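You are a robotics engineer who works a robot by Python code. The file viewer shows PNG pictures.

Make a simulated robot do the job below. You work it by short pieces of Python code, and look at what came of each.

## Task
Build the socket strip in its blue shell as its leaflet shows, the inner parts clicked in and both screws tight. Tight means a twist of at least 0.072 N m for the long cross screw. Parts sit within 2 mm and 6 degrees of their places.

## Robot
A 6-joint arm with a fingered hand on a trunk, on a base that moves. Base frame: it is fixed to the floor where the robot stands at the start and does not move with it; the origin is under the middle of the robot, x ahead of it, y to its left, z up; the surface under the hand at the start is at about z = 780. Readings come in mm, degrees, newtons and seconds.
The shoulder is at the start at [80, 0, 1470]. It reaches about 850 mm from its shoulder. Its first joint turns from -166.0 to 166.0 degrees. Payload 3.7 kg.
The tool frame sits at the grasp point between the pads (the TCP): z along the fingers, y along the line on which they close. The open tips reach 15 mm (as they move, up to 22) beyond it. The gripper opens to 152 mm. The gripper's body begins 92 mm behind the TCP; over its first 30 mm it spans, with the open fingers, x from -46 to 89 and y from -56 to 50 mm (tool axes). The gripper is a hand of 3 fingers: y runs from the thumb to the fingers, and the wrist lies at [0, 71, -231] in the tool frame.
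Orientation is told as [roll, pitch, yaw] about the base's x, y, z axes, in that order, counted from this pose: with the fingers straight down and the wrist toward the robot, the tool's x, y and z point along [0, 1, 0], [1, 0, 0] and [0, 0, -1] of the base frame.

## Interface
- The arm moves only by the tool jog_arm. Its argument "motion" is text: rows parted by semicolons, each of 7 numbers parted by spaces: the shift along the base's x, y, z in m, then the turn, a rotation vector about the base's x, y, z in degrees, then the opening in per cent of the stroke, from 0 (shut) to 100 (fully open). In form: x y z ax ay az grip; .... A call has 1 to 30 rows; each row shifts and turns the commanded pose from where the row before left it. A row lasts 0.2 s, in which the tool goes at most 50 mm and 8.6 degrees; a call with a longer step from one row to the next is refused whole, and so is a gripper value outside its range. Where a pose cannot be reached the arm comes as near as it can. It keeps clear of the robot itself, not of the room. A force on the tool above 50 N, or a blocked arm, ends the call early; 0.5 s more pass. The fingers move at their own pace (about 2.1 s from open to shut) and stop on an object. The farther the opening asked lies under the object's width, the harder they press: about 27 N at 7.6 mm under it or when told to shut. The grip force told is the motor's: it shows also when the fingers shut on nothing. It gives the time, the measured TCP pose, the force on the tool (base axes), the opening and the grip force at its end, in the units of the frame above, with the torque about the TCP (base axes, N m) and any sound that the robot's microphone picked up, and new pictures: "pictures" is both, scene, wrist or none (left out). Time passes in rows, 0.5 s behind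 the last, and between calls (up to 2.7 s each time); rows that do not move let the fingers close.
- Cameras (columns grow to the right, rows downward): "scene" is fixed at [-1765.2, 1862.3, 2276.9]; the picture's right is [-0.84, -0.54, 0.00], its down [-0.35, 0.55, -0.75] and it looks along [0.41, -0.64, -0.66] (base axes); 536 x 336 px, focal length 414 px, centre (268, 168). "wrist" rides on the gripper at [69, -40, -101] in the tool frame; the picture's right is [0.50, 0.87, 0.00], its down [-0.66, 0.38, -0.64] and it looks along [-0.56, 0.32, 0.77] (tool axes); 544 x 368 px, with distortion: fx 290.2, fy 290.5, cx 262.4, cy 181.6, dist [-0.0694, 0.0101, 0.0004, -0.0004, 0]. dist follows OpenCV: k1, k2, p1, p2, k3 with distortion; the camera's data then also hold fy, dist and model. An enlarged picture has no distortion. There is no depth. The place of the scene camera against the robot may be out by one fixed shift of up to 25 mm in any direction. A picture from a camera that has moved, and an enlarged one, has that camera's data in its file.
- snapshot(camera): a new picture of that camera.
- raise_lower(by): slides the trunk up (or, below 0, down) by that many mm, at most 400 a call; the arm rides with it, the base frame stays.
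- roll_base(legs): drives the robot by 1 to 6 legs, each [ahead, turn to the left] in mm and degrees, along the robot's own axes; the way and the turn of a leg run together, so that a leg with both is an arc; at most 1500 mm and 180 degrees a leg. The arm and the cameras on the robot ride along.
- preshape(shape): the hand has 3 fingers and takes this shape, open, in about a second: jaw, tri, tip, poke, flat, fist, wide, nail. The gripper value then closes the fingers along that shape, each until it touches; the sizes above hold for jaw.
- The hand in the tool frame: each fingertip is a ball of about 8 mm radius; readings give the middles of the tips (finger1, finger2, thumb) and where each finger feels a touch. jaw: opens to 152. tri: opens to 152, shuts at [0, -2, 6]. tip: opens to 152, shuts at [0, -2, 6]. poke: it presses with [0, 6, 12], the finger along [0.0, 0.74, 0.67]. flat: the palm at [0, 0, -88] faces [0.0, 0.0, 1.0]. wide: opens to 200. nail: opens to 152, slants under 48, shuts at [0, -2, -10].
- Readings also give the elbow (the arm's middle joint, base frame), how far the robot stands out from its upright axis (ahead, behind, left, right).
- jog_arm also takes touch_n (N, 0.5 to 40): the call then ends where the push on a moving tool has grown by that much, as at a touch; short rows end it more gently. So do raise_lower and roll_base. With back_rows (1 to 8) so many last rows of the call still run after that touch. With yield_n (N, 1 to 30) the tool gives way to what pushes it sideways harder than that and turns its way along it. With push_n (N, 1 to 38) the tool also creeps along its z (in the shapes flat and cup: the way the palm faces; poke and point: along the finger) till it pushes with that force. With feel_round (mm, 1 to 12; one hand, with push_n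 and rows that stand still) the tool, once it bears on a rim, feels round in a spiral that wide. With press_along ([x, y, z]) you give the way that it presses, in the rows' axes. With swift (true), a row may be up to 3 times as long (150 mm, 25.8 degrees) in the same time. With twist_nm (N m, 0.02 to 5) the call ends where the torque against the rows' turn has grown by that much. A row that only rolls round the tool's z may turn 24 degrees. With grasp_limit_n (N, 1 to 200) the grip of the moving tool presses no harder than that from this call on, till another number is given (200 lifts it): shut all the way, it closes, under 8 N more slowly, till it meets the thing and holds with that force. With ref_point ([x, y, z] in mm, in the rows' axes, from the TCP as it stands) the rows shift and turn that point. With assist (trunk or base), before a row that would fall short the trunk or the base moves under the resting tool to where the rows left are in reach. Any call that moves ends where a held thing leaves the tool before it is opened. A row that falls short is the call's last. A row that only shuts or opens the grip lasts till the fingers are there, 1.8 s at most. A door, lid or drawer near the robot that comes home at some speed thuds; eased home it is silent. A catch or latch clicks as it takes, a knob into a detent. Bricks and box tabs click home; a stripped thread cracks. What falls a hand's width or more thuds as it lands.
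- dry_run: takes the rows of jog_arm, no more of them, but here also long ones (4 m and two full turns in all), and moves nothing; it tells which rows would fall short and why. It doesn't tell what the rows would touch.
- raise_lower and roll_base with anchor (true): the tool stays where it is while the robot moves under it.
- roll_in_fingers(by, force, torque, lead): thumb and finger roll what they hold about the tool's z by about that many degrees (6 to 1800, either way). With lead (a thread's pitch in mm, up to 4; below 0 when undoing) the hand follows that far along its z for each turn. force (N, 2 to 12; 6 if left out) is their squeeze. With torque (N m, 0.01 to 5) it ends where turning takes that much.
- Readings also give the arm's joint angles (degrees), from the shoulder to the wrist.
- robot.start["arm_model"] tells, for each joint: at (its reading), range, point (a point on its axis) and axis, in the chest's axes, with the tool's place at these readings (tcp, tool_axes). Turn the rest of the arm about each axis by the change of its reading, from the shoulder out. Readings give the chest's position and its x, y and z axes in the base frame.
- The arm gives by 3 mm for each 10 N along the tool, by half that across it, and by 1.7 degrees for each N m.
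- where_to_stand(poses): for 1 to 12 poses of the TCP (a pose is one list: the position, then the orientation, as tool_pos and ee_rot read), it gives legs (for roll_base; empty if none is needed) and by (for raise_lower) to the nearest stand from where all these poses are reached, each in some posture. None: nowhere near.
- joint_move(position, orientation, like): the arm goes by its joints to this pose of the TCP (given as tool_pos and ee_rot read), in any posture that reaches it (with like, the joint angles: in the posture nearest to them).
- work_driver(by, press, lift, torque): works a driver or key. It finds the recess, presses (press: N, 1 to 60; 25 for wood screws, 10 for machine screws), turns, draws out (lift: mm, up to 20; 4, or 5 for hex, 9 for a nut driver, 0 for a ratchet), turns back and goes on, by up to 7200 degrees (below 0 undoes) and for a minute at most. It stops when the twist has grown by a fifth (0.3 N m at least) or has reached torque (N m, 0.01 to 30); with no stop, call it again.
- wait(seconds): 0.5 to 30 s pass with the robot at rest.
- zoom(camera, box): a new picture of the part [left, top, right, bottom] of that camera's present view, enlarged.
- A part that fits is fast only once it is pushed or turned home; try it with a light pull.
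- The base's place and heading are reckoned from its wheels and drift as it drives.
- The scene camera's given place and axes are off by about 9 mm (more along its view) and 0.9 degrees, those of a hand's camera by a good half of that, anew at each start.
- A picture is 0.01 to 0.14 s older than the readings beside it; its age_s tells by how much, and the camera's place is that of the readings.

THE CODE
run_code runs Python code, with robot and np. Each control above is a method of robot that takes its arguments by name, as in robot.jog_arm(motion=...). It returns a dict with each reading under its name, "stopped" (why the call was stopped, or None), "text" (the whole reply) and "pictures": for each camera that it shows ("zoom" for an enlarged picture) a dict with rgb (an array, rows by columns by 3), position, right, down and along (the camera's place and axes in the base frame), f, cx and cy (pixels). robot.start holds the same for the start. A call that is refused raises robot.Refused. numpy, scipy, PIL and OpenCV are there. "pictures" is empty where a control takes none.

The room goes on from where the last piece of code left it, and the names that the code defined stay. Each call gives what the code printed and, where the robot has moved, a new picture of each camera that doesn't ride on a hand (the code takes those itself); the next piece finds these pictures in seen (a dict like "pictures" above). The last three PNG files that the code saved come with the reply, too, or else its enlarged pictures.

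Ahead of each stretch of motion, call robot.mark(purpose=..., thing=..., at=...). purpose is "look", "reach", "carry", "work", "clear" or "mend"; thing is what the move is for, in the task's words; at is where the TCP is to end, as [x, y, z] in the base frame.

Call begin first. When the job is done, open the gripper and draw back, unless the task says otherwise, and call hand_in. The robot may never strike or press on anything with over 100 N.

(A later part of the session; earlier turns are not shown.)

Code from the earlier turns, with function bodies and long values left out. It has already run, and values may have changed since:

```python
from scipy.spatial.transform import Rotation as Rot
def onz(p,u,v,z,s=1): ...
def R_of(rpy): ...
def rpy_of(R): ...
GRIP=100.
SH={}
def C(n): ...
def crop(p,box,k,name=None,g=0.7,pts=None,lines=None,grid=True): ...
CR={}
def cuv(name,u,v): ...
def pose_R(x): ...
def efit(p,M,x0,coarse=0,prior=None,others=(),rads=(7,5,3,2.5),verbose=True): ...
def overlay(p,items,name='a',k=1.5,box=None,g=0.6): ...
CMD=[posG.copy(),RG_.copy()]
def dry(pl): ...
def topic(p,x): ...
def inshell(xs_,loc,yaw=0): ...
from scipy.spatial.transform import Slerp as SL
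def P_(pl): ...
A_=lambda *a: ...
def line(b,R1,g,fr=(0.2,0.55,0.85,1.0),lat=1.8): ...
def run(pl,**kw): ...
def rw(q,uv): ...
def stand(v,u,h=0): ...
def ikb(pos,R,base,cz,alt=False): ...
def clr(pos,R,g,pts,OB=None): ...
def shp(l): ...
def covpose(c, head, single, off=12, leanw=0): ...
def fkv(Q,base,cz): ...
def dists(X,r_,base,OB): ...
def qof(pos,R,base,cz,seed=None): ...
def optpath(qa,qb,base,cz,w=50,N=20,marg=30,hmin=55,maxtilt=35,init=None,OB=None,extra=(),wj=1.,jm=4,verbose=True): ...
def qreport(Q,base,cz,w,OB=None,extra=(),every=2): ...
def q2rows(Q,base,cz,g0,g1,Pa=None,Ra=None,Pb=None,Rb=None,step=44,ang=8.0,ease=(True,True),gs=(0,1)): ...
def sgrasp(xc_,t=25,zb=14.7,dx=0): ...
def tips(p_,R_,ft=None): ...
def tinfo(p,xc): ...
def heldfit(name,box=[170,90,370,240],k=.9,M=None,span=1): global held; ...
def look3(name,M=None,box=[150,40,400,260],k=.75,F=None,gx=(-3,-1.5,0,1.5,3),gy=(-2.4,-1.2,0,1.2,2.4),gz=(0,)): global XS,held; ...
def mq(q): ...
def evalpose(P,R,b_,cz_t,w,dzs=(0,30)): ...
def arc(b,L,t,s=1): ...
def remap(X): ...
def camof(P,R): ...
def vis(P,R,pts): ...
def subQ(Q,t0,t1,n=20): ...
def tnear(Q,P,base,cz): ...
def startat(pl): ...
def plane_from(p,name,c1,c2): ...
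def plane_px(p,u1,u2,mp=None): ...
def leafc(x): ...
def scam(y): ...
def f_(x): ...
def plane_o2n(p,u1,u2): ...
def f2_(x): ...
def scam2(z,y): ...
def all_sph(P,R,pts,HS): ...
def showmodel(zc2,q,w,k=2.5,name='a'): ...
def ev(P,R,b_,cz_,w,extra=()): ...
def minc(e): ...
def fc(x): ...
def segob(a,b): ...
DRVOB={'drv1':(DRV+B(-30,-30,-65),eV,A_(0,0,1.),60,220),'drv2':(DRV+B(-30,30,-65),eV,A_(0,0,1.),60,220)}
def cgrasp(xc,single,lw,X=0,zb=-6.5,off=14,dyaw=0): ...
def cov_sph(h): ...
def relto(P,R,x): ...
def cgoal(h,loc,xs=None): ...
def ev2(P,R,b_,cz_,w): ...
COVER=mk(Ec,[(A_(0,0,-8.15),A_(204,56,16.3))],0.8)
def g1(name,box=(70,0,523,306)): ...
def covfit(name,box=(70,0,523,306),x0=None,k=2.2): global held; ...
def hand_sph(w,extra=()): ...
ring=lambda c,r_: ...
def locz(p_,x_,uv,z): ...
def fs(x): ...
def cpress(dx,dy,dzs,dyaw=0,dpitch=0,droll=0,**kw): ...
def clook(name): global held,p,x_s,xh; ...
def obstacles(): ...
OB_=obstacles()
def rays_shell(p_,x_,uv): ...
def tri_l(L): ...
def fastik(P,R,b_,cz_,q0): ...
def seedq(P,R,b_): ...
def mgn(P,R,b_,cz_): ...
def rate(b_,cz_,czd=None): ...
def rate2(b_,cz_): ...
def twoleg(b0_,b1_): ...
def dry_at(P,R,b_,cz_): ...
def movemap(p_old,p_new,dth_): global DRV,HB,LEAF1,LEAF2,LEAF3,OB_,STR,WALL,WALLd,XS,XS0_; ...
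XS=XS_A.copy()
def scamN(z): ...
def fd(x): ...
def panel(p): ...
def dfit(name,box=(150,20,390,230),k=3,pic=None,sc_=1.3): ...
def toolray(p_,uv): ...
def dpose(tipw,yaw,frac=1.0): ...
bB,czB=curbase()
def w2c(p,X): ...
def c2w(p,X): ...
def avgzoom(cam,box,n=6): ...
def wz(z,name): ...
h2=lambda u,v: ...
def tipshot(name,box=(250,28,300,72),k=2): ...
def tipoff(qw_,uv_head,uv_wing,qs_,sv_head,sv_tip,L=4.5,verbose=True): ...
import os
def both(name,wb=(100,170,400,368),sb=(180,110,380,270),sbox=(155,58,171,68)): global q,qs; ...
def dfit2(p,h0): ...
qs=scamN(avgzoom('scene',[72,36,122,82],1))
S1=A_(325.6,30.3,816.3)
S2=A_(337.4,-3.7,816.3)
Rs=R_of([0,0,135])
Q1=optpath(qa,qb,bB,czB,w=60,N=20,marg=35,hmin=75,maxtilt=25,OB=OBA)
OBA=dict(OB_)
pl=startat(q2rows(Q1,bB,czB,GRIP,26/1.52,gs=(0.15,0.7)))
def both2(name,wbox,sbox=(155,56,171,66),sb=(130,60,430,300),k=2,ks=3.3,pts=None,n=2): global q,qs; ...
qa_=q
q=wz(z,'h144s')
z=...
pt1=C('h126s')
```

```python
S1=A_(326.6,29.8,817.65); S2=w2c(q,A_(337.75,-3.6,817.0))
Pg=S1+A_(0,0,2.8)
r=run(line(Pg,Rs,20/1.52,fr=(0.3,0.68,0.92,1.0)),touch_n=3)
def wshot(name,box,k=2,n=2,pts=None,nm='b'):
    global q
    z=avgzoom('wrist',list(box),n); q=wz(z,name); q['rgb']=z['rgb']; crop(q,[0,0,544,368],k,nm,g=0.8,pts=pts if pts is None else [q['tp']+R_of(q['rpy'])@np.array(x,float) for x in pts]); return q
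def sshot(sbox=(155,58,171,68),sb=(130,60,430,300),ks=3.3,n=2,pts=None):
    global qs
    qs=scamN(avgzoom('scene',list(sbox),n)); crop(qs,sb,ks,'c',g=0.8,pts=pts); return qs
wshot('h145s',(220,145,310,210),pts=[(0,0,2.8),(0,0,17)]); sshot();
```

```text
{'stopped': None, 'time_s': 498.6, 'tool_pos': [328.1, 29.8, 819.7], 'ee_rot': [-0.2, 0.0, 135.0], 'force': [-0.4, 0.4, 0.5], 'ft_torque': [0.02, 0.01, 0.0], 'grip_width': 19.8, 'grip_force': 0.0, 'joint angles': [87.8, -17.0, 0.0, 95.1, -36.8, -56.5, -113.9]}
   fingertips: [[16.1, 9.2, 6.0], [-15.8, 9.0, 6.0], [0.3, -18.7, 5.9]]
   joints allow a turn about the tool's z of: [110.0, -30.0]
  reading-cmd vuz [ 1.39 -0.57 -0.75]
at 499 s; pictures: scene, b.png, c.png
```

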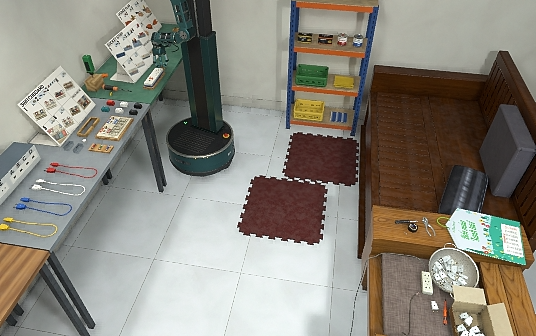

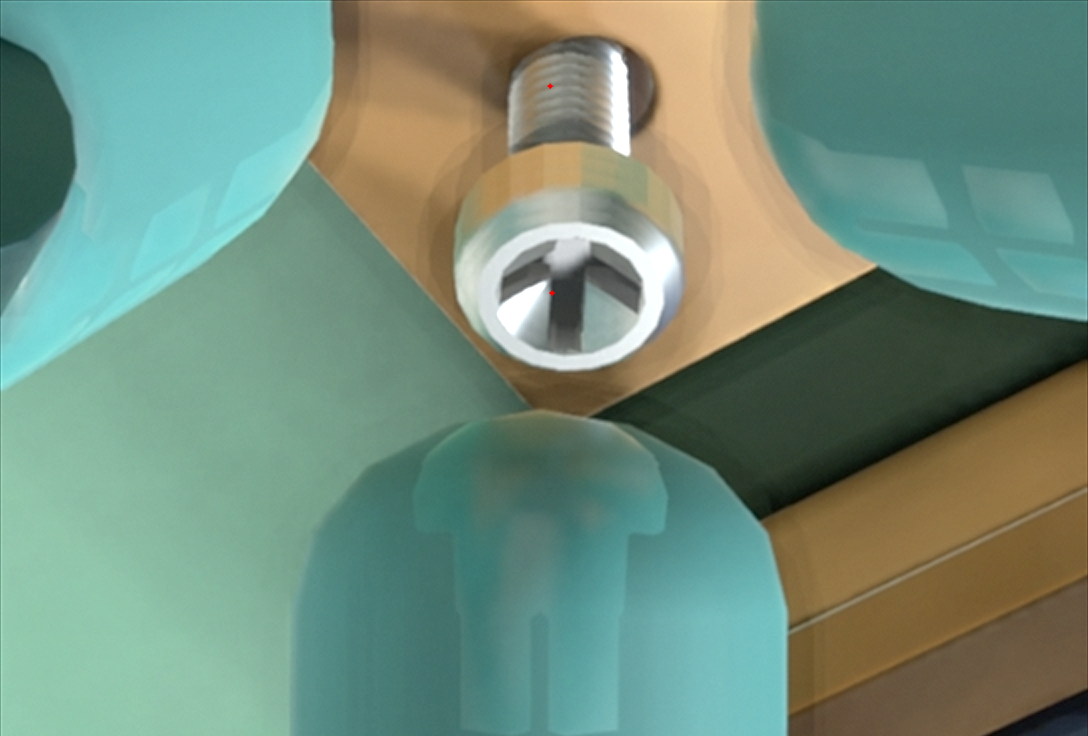

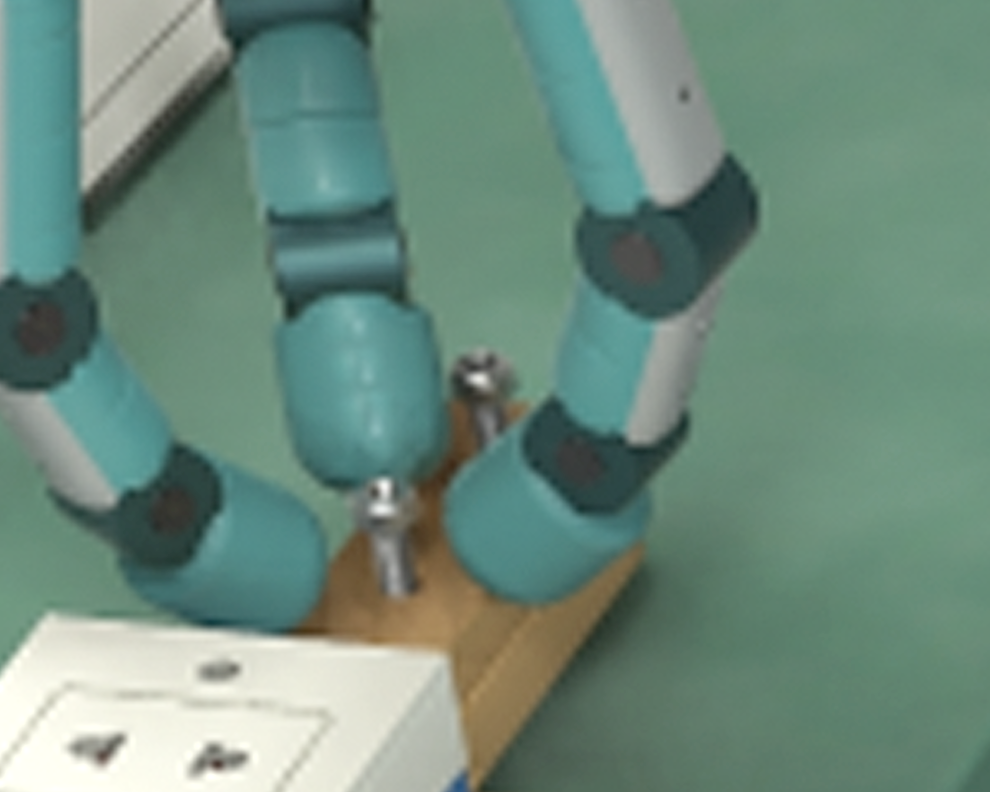

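```python
def headtool(q,uv,wpx,dia=9.0,k=2):
    # head-top centre in the tool frame, depth from its width
    o,d=toolray(q,uv); al=R_of(q['rpy']).T@q['along']; dep=q['f']*k*dia/wpx; return o+d*(dep-0.9)/(d@al)
print(headtool(q,cuv('b',569,296),231), q['f'])
o,d=toolray(q,cuv('b',569,296)); print([(o+d*(z-o[2])/d[2]).round(2) for z in (2,2.8,3.6)])
Pg=CMD[0]+CMD[1]@A_(0.5,0.87,0)*0.85
robot.mark(purpose='reach',thing='first screw',at=Pg.round(1).tolist())
r=run(P_([(Pg,Rs,GRIP),(Pg,Rs,0)]+[(Pg,Rs,0)]*6),grasp_limit_n=8)
wshot('h146s',(220,135,310,200),pts=[(0,0,2.8),(0,0,17)]); sshot();
```

```text
[0.14 0.69 2.88] 1654.1
[array([0.71, 0.34, 2.  ]), array([0.19, 0.66, 2.8 ]), array([-0.34,  0.99,  3.6 ])]
{'stopped': None, 'time_s': 501.5, 'tool_pos': [328.2, 29.8, 819.9], 'ee_rot': [-0.2, 0.0, 135.0], 'force': [-0.9, 0.2, 0.1], 'ft_torque': [0.0, 0.0, 0.01], 'grip_width': 4.8, 'grip_force': 8.2, 'joint angles': [87.8, -17.0, 0.0, 95.2, -36.8, -56.5, -113.9]}
   mean force: [0.03, -0.13, -0.03]
   fingertips: [[9.2, 5.3, 5.8], [-8.6, 5.9, 6.3], [-0.1, -8.2, 5.1]]
   touch: [[4.7, 4.6, 6.2], [-3.5, 3.8, 5.7], [0.7, -2.1, 6.2]]
   joints allow a turn about the tool's z of: [110.0, -30.0]
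  reading-cmd vuz [ 2.16 -1.13 -0.55]
at 501 s; pictures: scene, b.png, c.png
```

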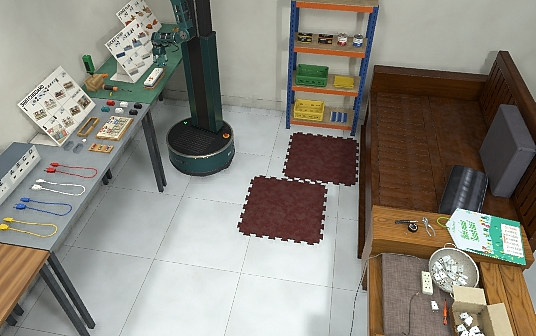

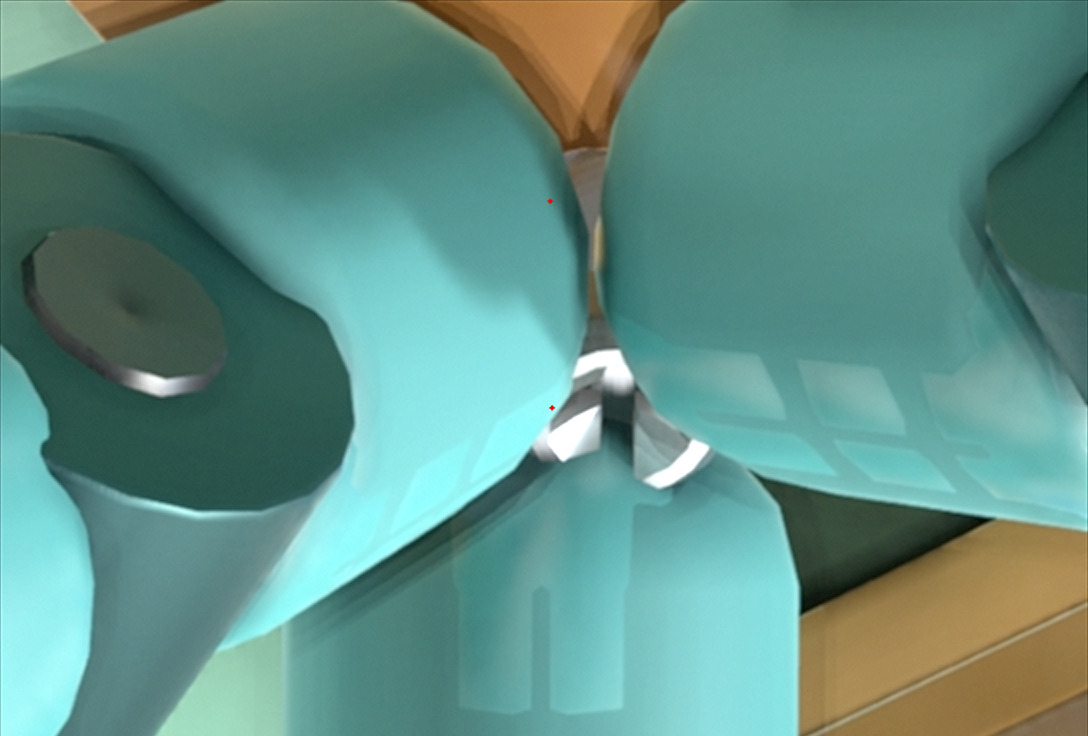

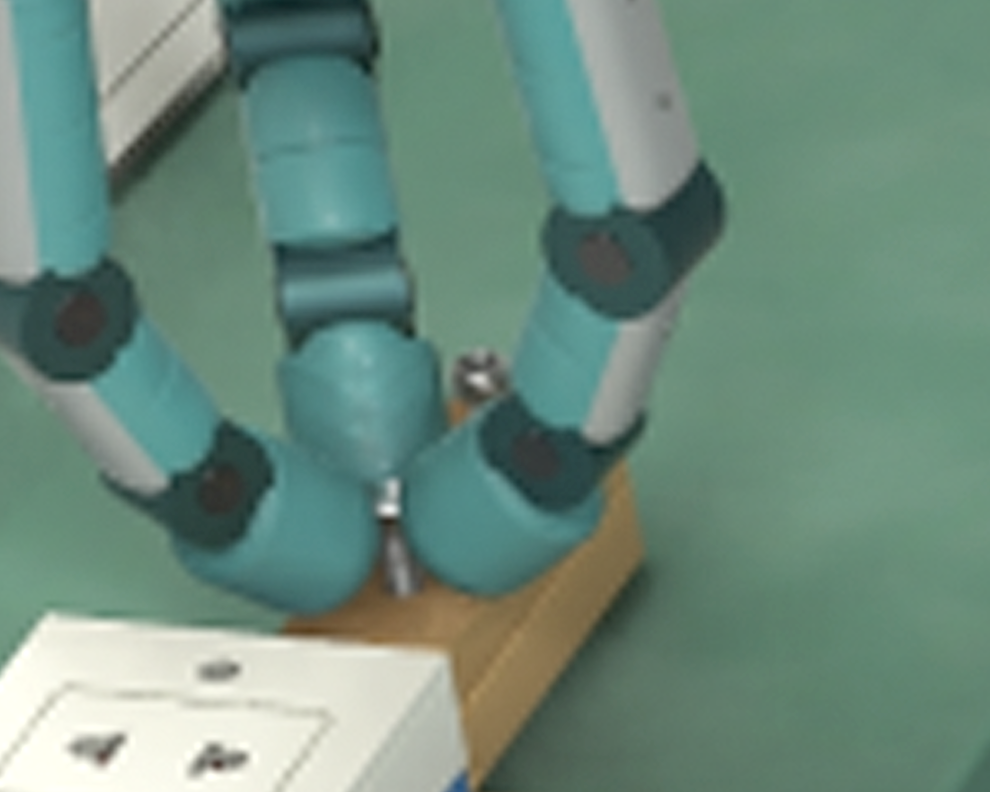

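```python
hB=shp([-92,0,29.5]); hA=shp([92,0,29.5]); print(hB,hA)
P0=CMD[0].copy()
hv=hB+A_(0,0,37)-Rs@A_(0.6,1.5,0)
way=[P0+A_(0,0,2),P0+A_(0,0,7),P0+A_(0,0,15),P0+A_(0,0,27),P0+(hv-P0)*A_(.12,.12,0)+A_(0,0,39),P0+(hv-P0)*A_(.42,.42,0)+A_(0,0,46),P0+(hv-P0)*A_(.75,.75,0)+A_(0,0,46),P0+(hv-P0)*A_(.94,.94,0)+A_(0,0,43),hv]
print(hv-P0)
robot.mark(purpose='carry',thing='first screw',at=(hB+A_(0,0,15)).round(1).tolist())
r=run(P_([(w_,Rs,0) for w_ in way]))
wshot('h147s',(215,85,315,200),pts=[(0,0,2.8),(0,0,27),(0,0,37)]); sshot(sbox=(152,60,168,70),sb=(120,50,420,290));
```

```text
[303.93  89.16 824.1 ] [242.02 262.43 824.1 ]
[-20.36  58.5   40.65]
{'stopped': None, 'time_s': 503.9, 'tool_pos': [306.7, 88.4, 860.3], 'ee_rot': [-0.2, 0.1, 135.0], 'force': [0.7, -0.2, -0.2], 'ft_torque': [-0.01, 0.02, -0.01], 'grip_width': 4.8, 'grip_force': 7.8, 'joint angles': [68.1, -19.5, 0.0, 106.0, -38.9, -75.1, -102.5]}
   fingertips: [[9.6, 5.4, 4.7], [-8.6, 5.9, 6.3], [-0.1, -8.2, 5.1]]
   touch: [[5.7, 3.5, 5.7], [-3.7, 3.2, 5.9], [0.4, -2.5, 5.8]]
   joints allow a turn about the tool's z of: [60.0, -40.0]
  reading-cmd vuz [ 1.15 -0.6  -0.8 ]
at 504 s; pictures: scene, b.png, c.png
```

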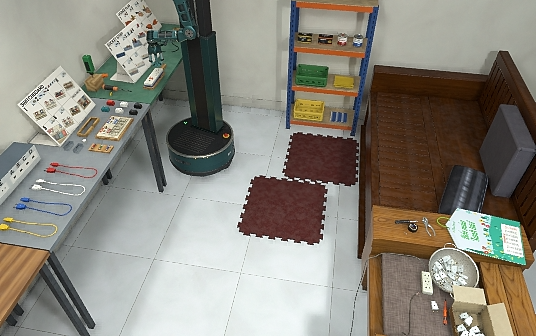

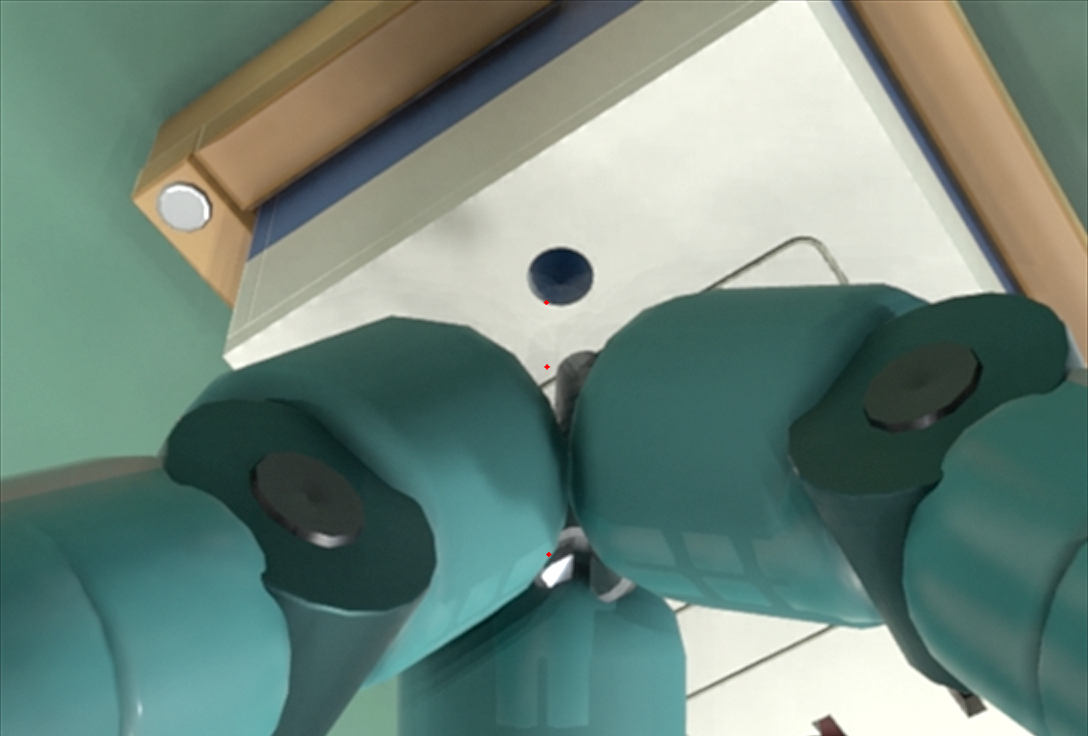

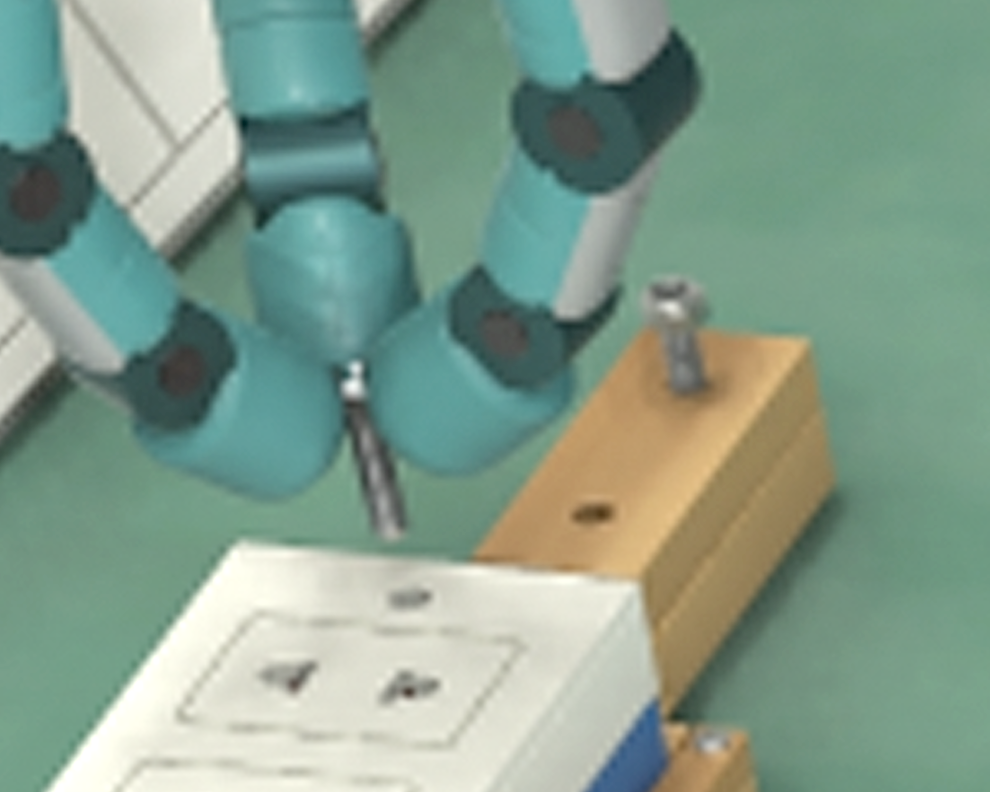

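```python
wshot('h148s',(232,105,312,185),n=3); sshot(sbox=(152,60,168,70),sb=(180,140,300,250),ks=7.5,n=5); print(q['f'],qs['f'])
```

```text
1339.0 6617.9
at 504 s; pictures: b.png, c.png
```

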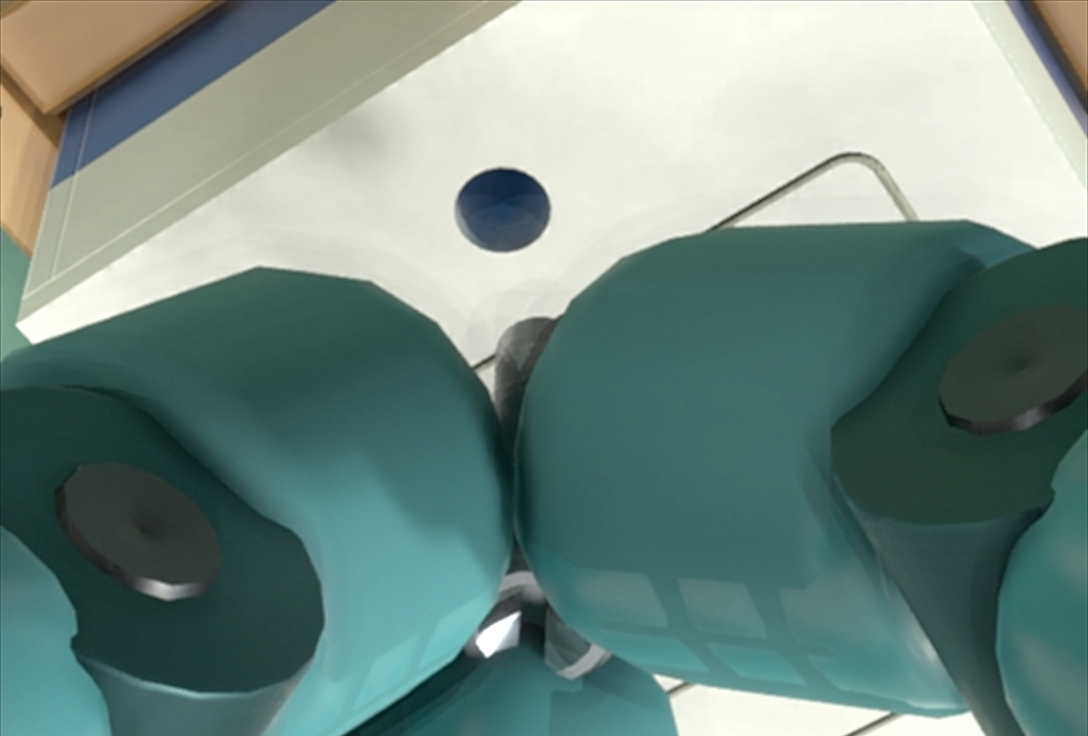

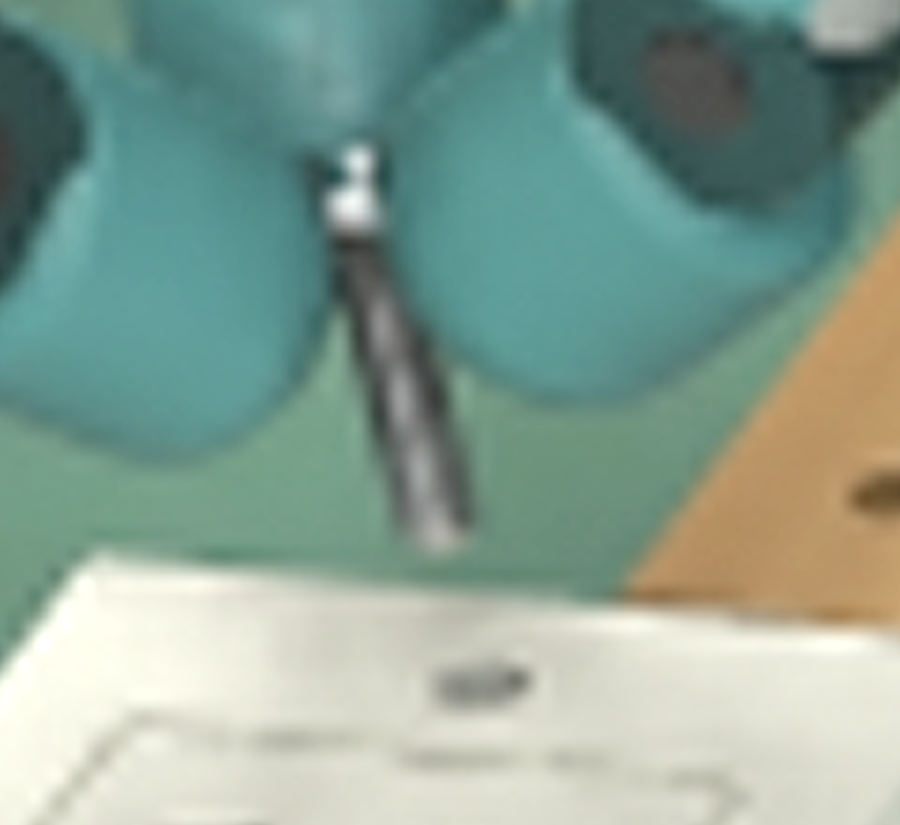

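```python
def screwgeo(q,qs,w_head,w_end,w_hole,s_head,s_end,s_hole,zh=3.0,verbose=True):
    Rt=R_of(q['rpy']); o,d=toolray(q,w_head); Hh=q['tp']+Rt@(o+d*(zh-o[2])/d[2])
    o,d=rw(qs,s_head); off=(Hh-o)-d*((Hh-o)@d); out=[Hh]
    for wu,su in((w_end,s_end),(w_hole,s_hole)):
        o,d=rw(qs,su); X,res=tri_l([(o+off,d),rw(q,wu)]); out.append(X)
        if verbose: print(X.round(2),res,'tool',(Rt.T@(X-q['tp'])).round(2))
    a=out[1]-Hh
    if verbose: print('head',Hh.round(2),(Rt.T@(Hh-q['tp'])).round(2),'len',np.linalg.norm(a).round(2),'lean',np.degrees(a[:2]/-a[2]).round(1),'hole-end',(out[2]-out[1]).round(2),'off',off.round(1))
    return out
Hh,En,Ho=screwgeo(q,qs,cuv('b',533,628),cuv('b',539,355),cuv('b',503,209),cuv('c',350,175),cuv('c',440,535),cuv('c',481,685))
print(w2c(q,Ho),hB)
qq=C('h147s'); qq['rgb']=SH['h147s']['rgb']
xc=efit(qq,COVER,topic(qq,inshell(XS,[0,0,29.5])),rads=(12,8,5,3),prior=lambda y:np.array([y[4]/.2,y[5]/.2])); overlay(qq,[(COVER,xc)],'a',2); print(xc[:3]+pose_R(xc)@A_(-92,0,0))
```

```text
[303.47  88.48 835.61] [0.13, 0.13] tool [ 1.28  2.91 26.15]
[304.87  85.74 824.12] [0.14, 0.14] tool [ 2.26 -0.01 37.63]
head [304.45  89.12 858.76] [0.08 2.63 3.  ] len 23.18 lean [-2.4 -1.6] hole-end [  1.4   -2.74 -11.48] off [-0.5 -2.5  2.7]
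[303.82  86.92 823.47] [303.93  89.16 824.1 ]
fit [273.48, 172.06, 824.31, 109.89, 0.05, 0.02] n 267 / 304 rms 0.37 sd [0.21, 0.16, 0.34, 0.16, 0.17, 0.15]
[304.79  85.55 824.34]
at 504 s; pictures: a.png
```

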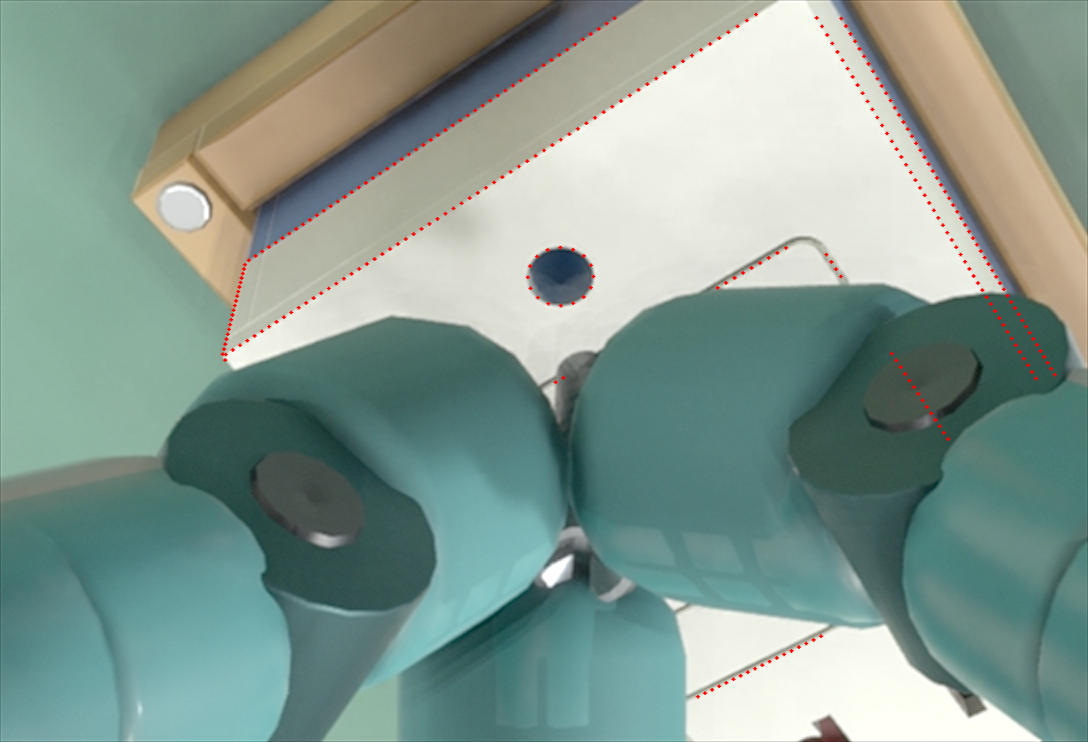

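```python
def alignpose(tipw,tip_t,ax_t,Rcur):
    a=Rcur@ax_t; a/=np.linalg.norm(a); c=np.cross(a,[0,0,-1.]); R=Rot.from_rotvec(c/np.linalg.norm(c)*np.arccos(-a[2])).as_matrix()@Rcur
    return np.array(tipw)-R@tip_t,R
Rt=R_of(q['rpy']); Et=Rt.T@(En-q['tp']); At=Rt.T@A_(np.tan(np.radians(-2.8)),np.tan(np.radians(-2.0)),-1); At/=np.linalg.norm(At)
HoC=w2c(q,(Ho+A_(304.79,85.55,824.34))/2); print(HoC)
Pn,Rn=alignpose(HoC+A_(0,0,2.6),Et,At,CMD[1]); print(Pn-CMD[0],rpy_of(Rn))
r=run(line(Pn,Rn,0,fr=(0.25,0.55,0.85,1.0),lat=1.8),touch_n=2)
wshot('h149s',(240,112,300,160),n=3); sshot(sbox=(152,60,168,70),sb=(180,150,300,260),ks=7.5,n=4);
```

```text
[303.78  86.82 823.58]
[-0.01 -3.78 -8.72] [ -3.53   0.63 134.98]
{'stopped': None, 'time_s': 505.4, 'tool_pos': [307.9, 84.2, 851.9], 'ee_rot': [-3.7, 1.0, 134.9], 'force': [0.3, 0.1, 0.6], 'ft_torque': [0.02, 0.03, 0.0], 'grip_width': 5.4, 'grip_force': 7.5, 'joint angles': [69.7, -21.8, 0.0, 105.2, -39.6, -68.8, -99.4]}
   fingertips: [[9.6, 5.4, 4.7], [-8.6, 5.9, 6.3], [-0.1, -8.2, 5.1]]
   touch: [[4.6, 4.4, 6.8], [-3.2, 4.1, 5.2], [0.6, -2.2, 6.3]]
   joints allow a turn about the tool's z of: [80.0, -40.0]
  reading-cmd vuz [ 2.11 -1.45 -0.48]
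at 505 s; pictures: scene, b.png, c.png
```

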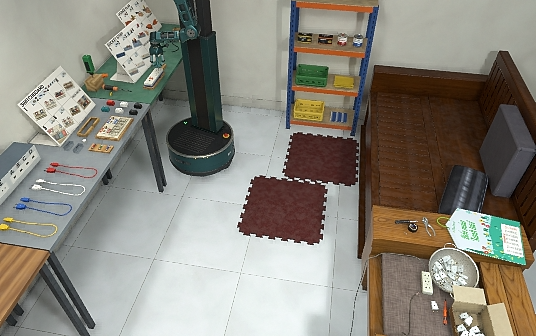

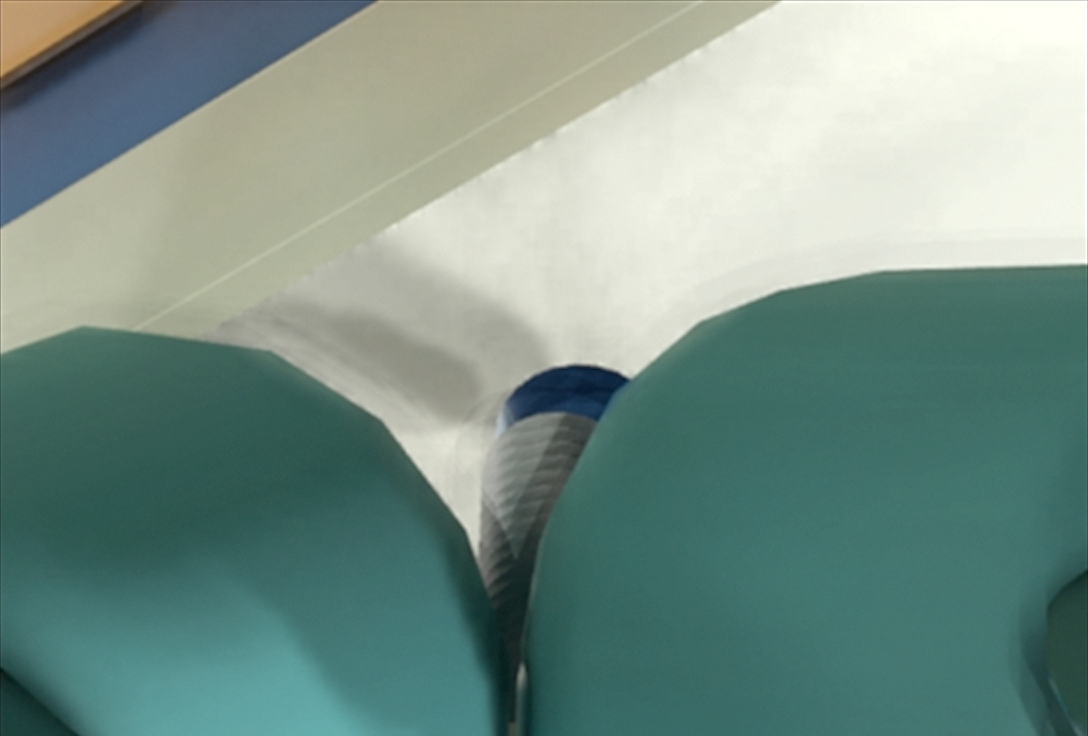

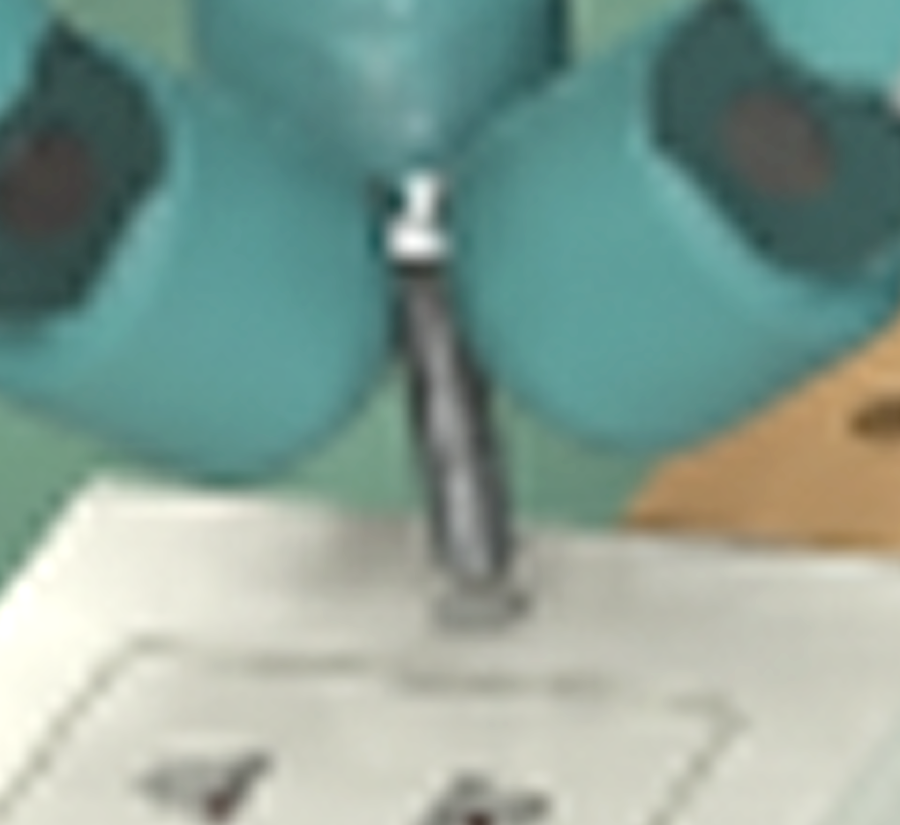

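```python
def endgeo(q,qs,w_end,w_hole,s_end,s_hole,Et):
    Rt=R_of(q['rpy']); o,d=toolray(q,w_end); et=o+d*(Et[2]-o[2])/d[2]; E=q['tp']+Rt@et
    o,d=rw(qs,s_end); off=(E-o)-d*((E-o)@d); o,d=rw(qs,s_hole); X,res=tri_l([(o+off,d),rw(q,w_hole)])
    print('end tool',et.round(2),'hole',X.round(2),res,'hole-end',(X-E).round(2),'scale px/mm',round(q['f']*2/((E-q['position'])@q['along']),1)); return X-E
d=endgeo(q,qs,cuv('b',555,475),cuv('b',578,434),cuv('c',474,565),cuv('c',481,610),Et)
```

```text
end tool [ 1.15  2.43 26.15] hole [305.82  85.77 823.88] [0.14, 0.14] hole-end [-0.51  0.44 -2.64] scale px/mm 30.6
at 505 s; pictures: none, as the robot has not moved
```

```python
P0=CMD[0].copy(); R=CMD[1].copy(); dd=A_(d[0],d[1],0)
r=run(P_([(P0+dd-A_(0,0,z),R,0) for z in (0.8,2,3.2,4.5,6,7.5,9,10.5,12)]),touch_n=2); print(CMD[0]-P0)
wshot('h150s',(235,112,305,200),n=2); sshot(sbox=(152,60,168,70),sb=(180,150,300,260),ks=7.5,n=3);
```

```text
{'stopped': None, 'time_s': 507.7, 'tool_pos': [306.8, 85.2, 839.5], 'ee_rot': [-3.7, 0.9, 134.9], 'force': [-0.6, -0.7, -0.4], 'ft_torque': [-0.04, 0.05, -0.03], 'grip_width': 4.1, 'grip_force': 7.8, 'joint angles': [69.4, -21.3, 0.0, 102.2, -40.3, -67.0, -97.3]}
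   fingertips: [[9.1, 5.4, 5.0], [-8.6, 5.9, 6.3], [-0.1, -9.3, 5.2]]
   touch: [[5.6, 3.3, 6.3], [-3.4, 2.3, 5.8], [-0.5, -3.1, 6.2]]
   joints allow a turn about the tool's z of: [80.0, -40.0]
  reading-cmd vuz [ 1.77 -0.71 -0.88]
[ -0.51   0.44 -12.  ]
at 508 s; pictures: scene, b.png, c.png
```

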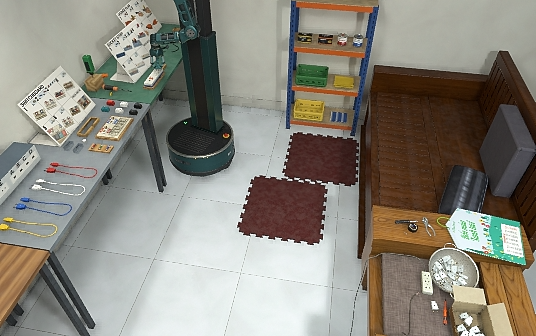

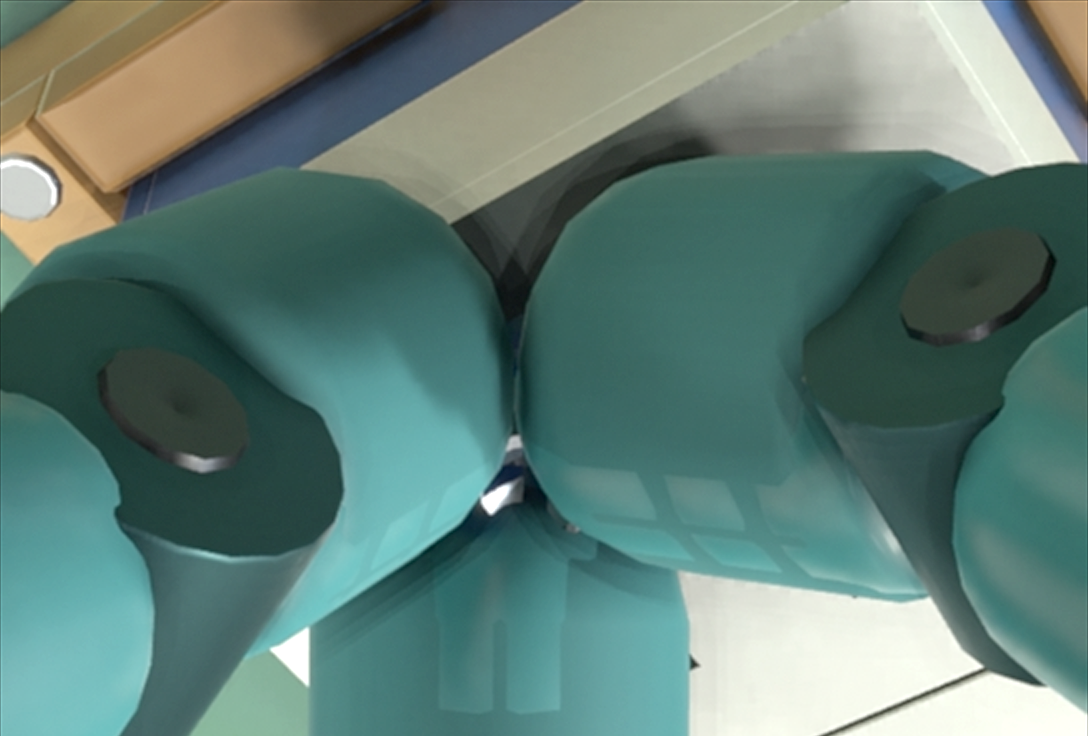

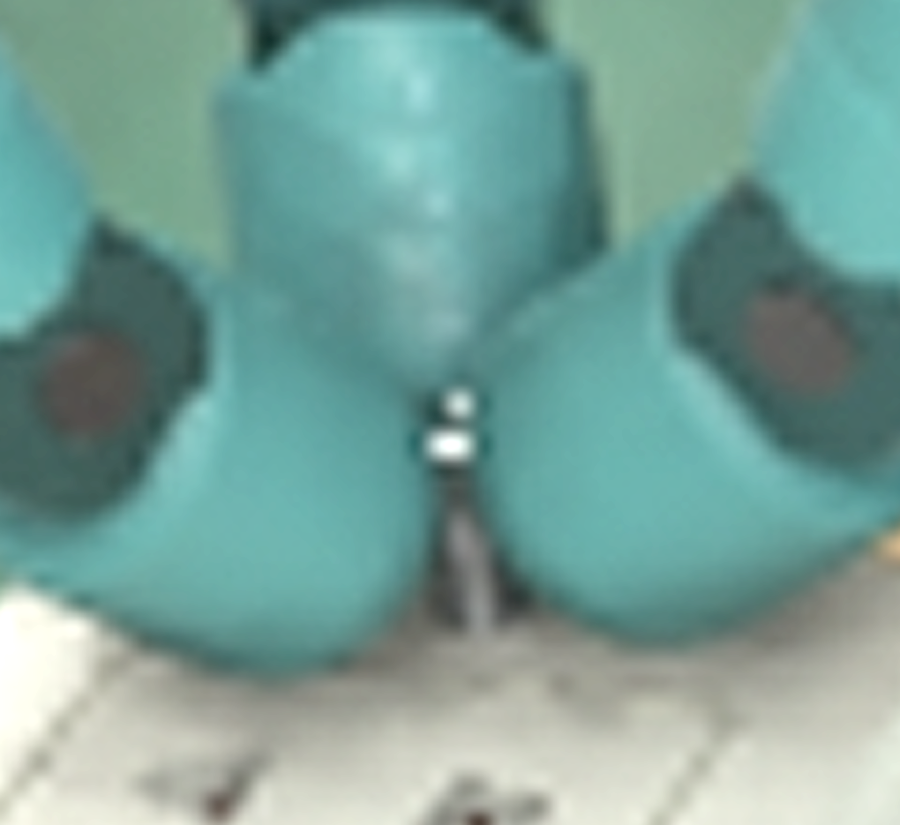

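```python
P0=CMD[0].copy(); R=CMD[1].copy(); INB=(P0.copy(),R.copy())
robot.mark(purpose='clear',thing='first screw',at=(P0+A_(0,0,22)).round(1).tolist())
g=24/1.52
r=run(P_([(P0+A_(0,0,.3),R,g),(P0+A_(0,0,2),R,g),(P0+A_(0,0,8),R,g)]))
wshot('h151s',(220,120,310,200),n=1); sshot(sbox=(152,60,168,70),sb=(150,110,330,270),ks=5,n=2);
```

```text
{'stopped': None, 'time_s': 509.7, 'tool_pos': [306.3, 84.8, 848.5], 'ee_rot': [-3.7, 0.9, 134.9], 'force': [-0.1, -0.1, -0.3], 'ft_torque': [-0.03, 0.0, 0.0], 'grip_width': 25.2, 'grip_force': 0.1, 'joint angles': [69.4, -21.7, 0.0, 104.3, -39.8, -68.4, -98.6]}
   fingertips: [[17.2, 10.5, 6.2], [-18.1, 9.1, 5.7], [0.1, -20.4, 5.9]]
   joints allow a turn about the tool's z of: [80.0, -40.0]
  reading-cmd vuz [ 1.15 -0.89  0.12]
at 510 s; pictures: scene, b.png, c.png
```

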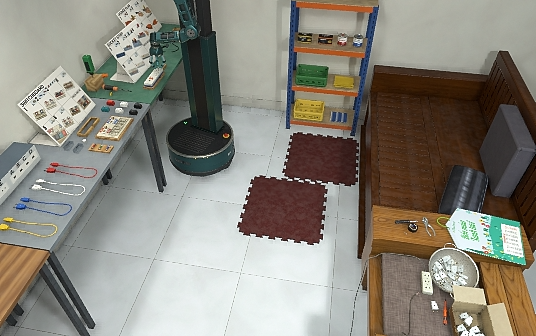

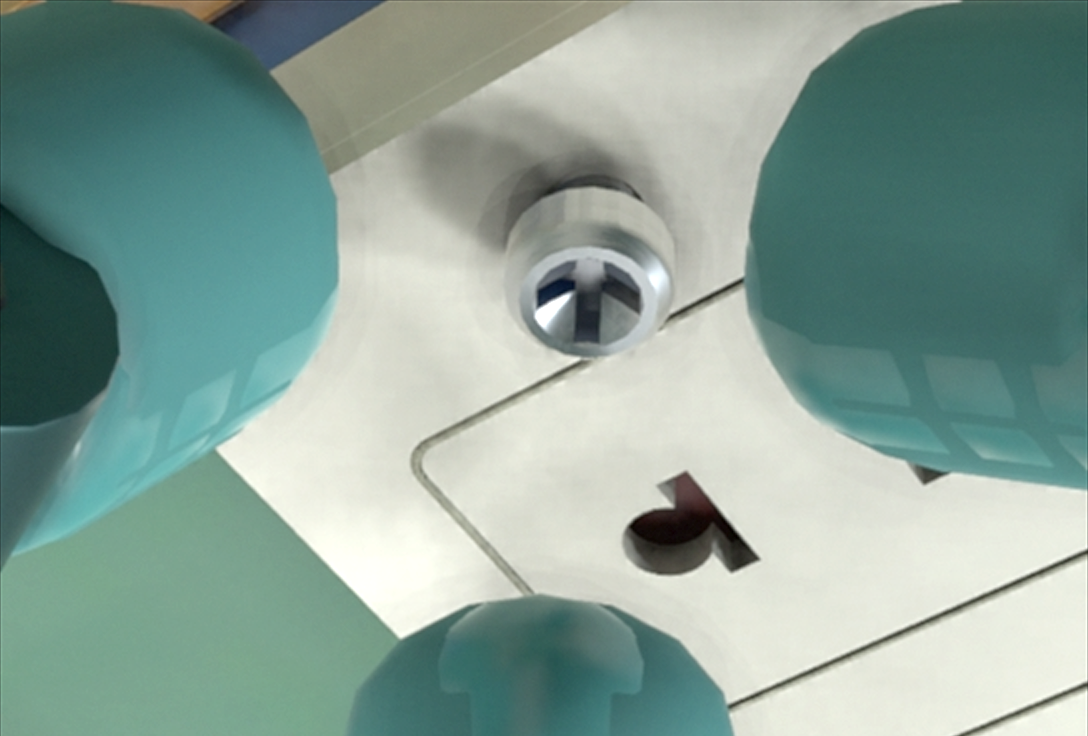

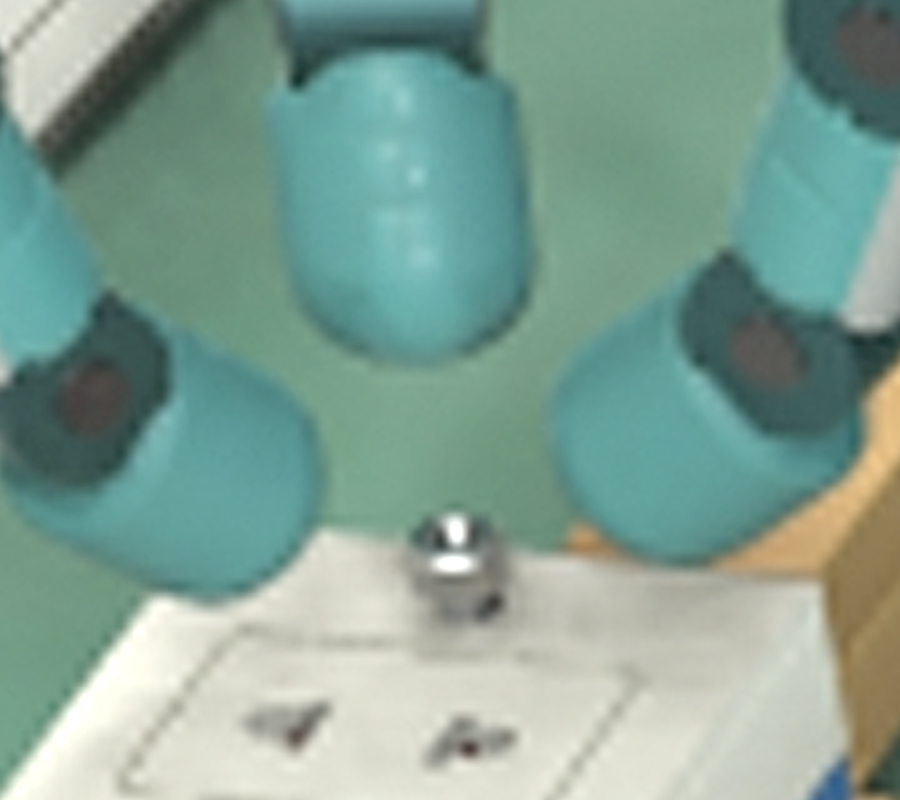

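```python
P0=CMD[0].copy(); R=CMD[1].copy(); print(S2)
Pg=S2+A_(0,0,2.9)-Rs@A_(0.2,1.0,0)+A_(-0.2,0.3,0); hv=Pg+A_(0,0,14)
sl=SL([0,1],Rot.from_matrix([R,Rs])); D_=(hv-P0)*A_(1,1,0)
way=[(P0+A_(0,0,9)+D_*0.03,sl(.1).as_matrix(),g),(P0+A_(0,0,14)+D_*0.25,sl(.4).as_matrix(),g),(P0+A_(0,0,12)+D_*0.6,sl(.8).as_matrix(),g),(P0+A_(0,0,3)+D_*0.88,Rs,g),(hv+A_(0,0,6),Rs,g),(hv,Rs,g)]
print([w_[0].round().tolist() for w_ in way]); dry(P_(way))
robot.mark(purpose='reach',thing='second screw',at=Pg.round(1).tolist())
r=run(P_(way))
wshot('h152s',(220,120,310,195),pts=[(0.2,1,16.9),(0.2,1,31.1)]); sshot(sb=(160,30,460,270));
```

```text
[338.18  -3.77 817.69]
[[306.0, 83.0, 857.0], [313.0, 63.0, 862.0], [325.0, 32.0, 860.0], [335.0, 7.0, 851.0], [339.0, -4.0, 841.0], [339.0, -4.0, 835.0]]
every row is in reach
{'stopped': None, 'time_s': 511.4, 'tool_pos': [340.4, -6.1, 832.8], 'ee_rot': [-0.1, 0.0, 135.0], 'force': [-0.2, 0.1, 0.3], 'ft_torque': [0.0, 0.02, 0.0], 'grip_width': 25.4, 'grip_force': 0.0, 'joint angles': [98.5, -15.7, 0.0, 97.2, -31.3, -53.2, -126.8]}
   fingertips: [[17.2, 10.5, 6.2], [-18.1, 9.1, 5.7], [0.1, -20.4, 5.9]]
   joints allow a turn about the tool's z of: [110.0, -20.0]
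  reading-cmd vuz [ 0.67 -2.5  -1.79]
at 511 s; pictures: scene, b.png, c.png
```

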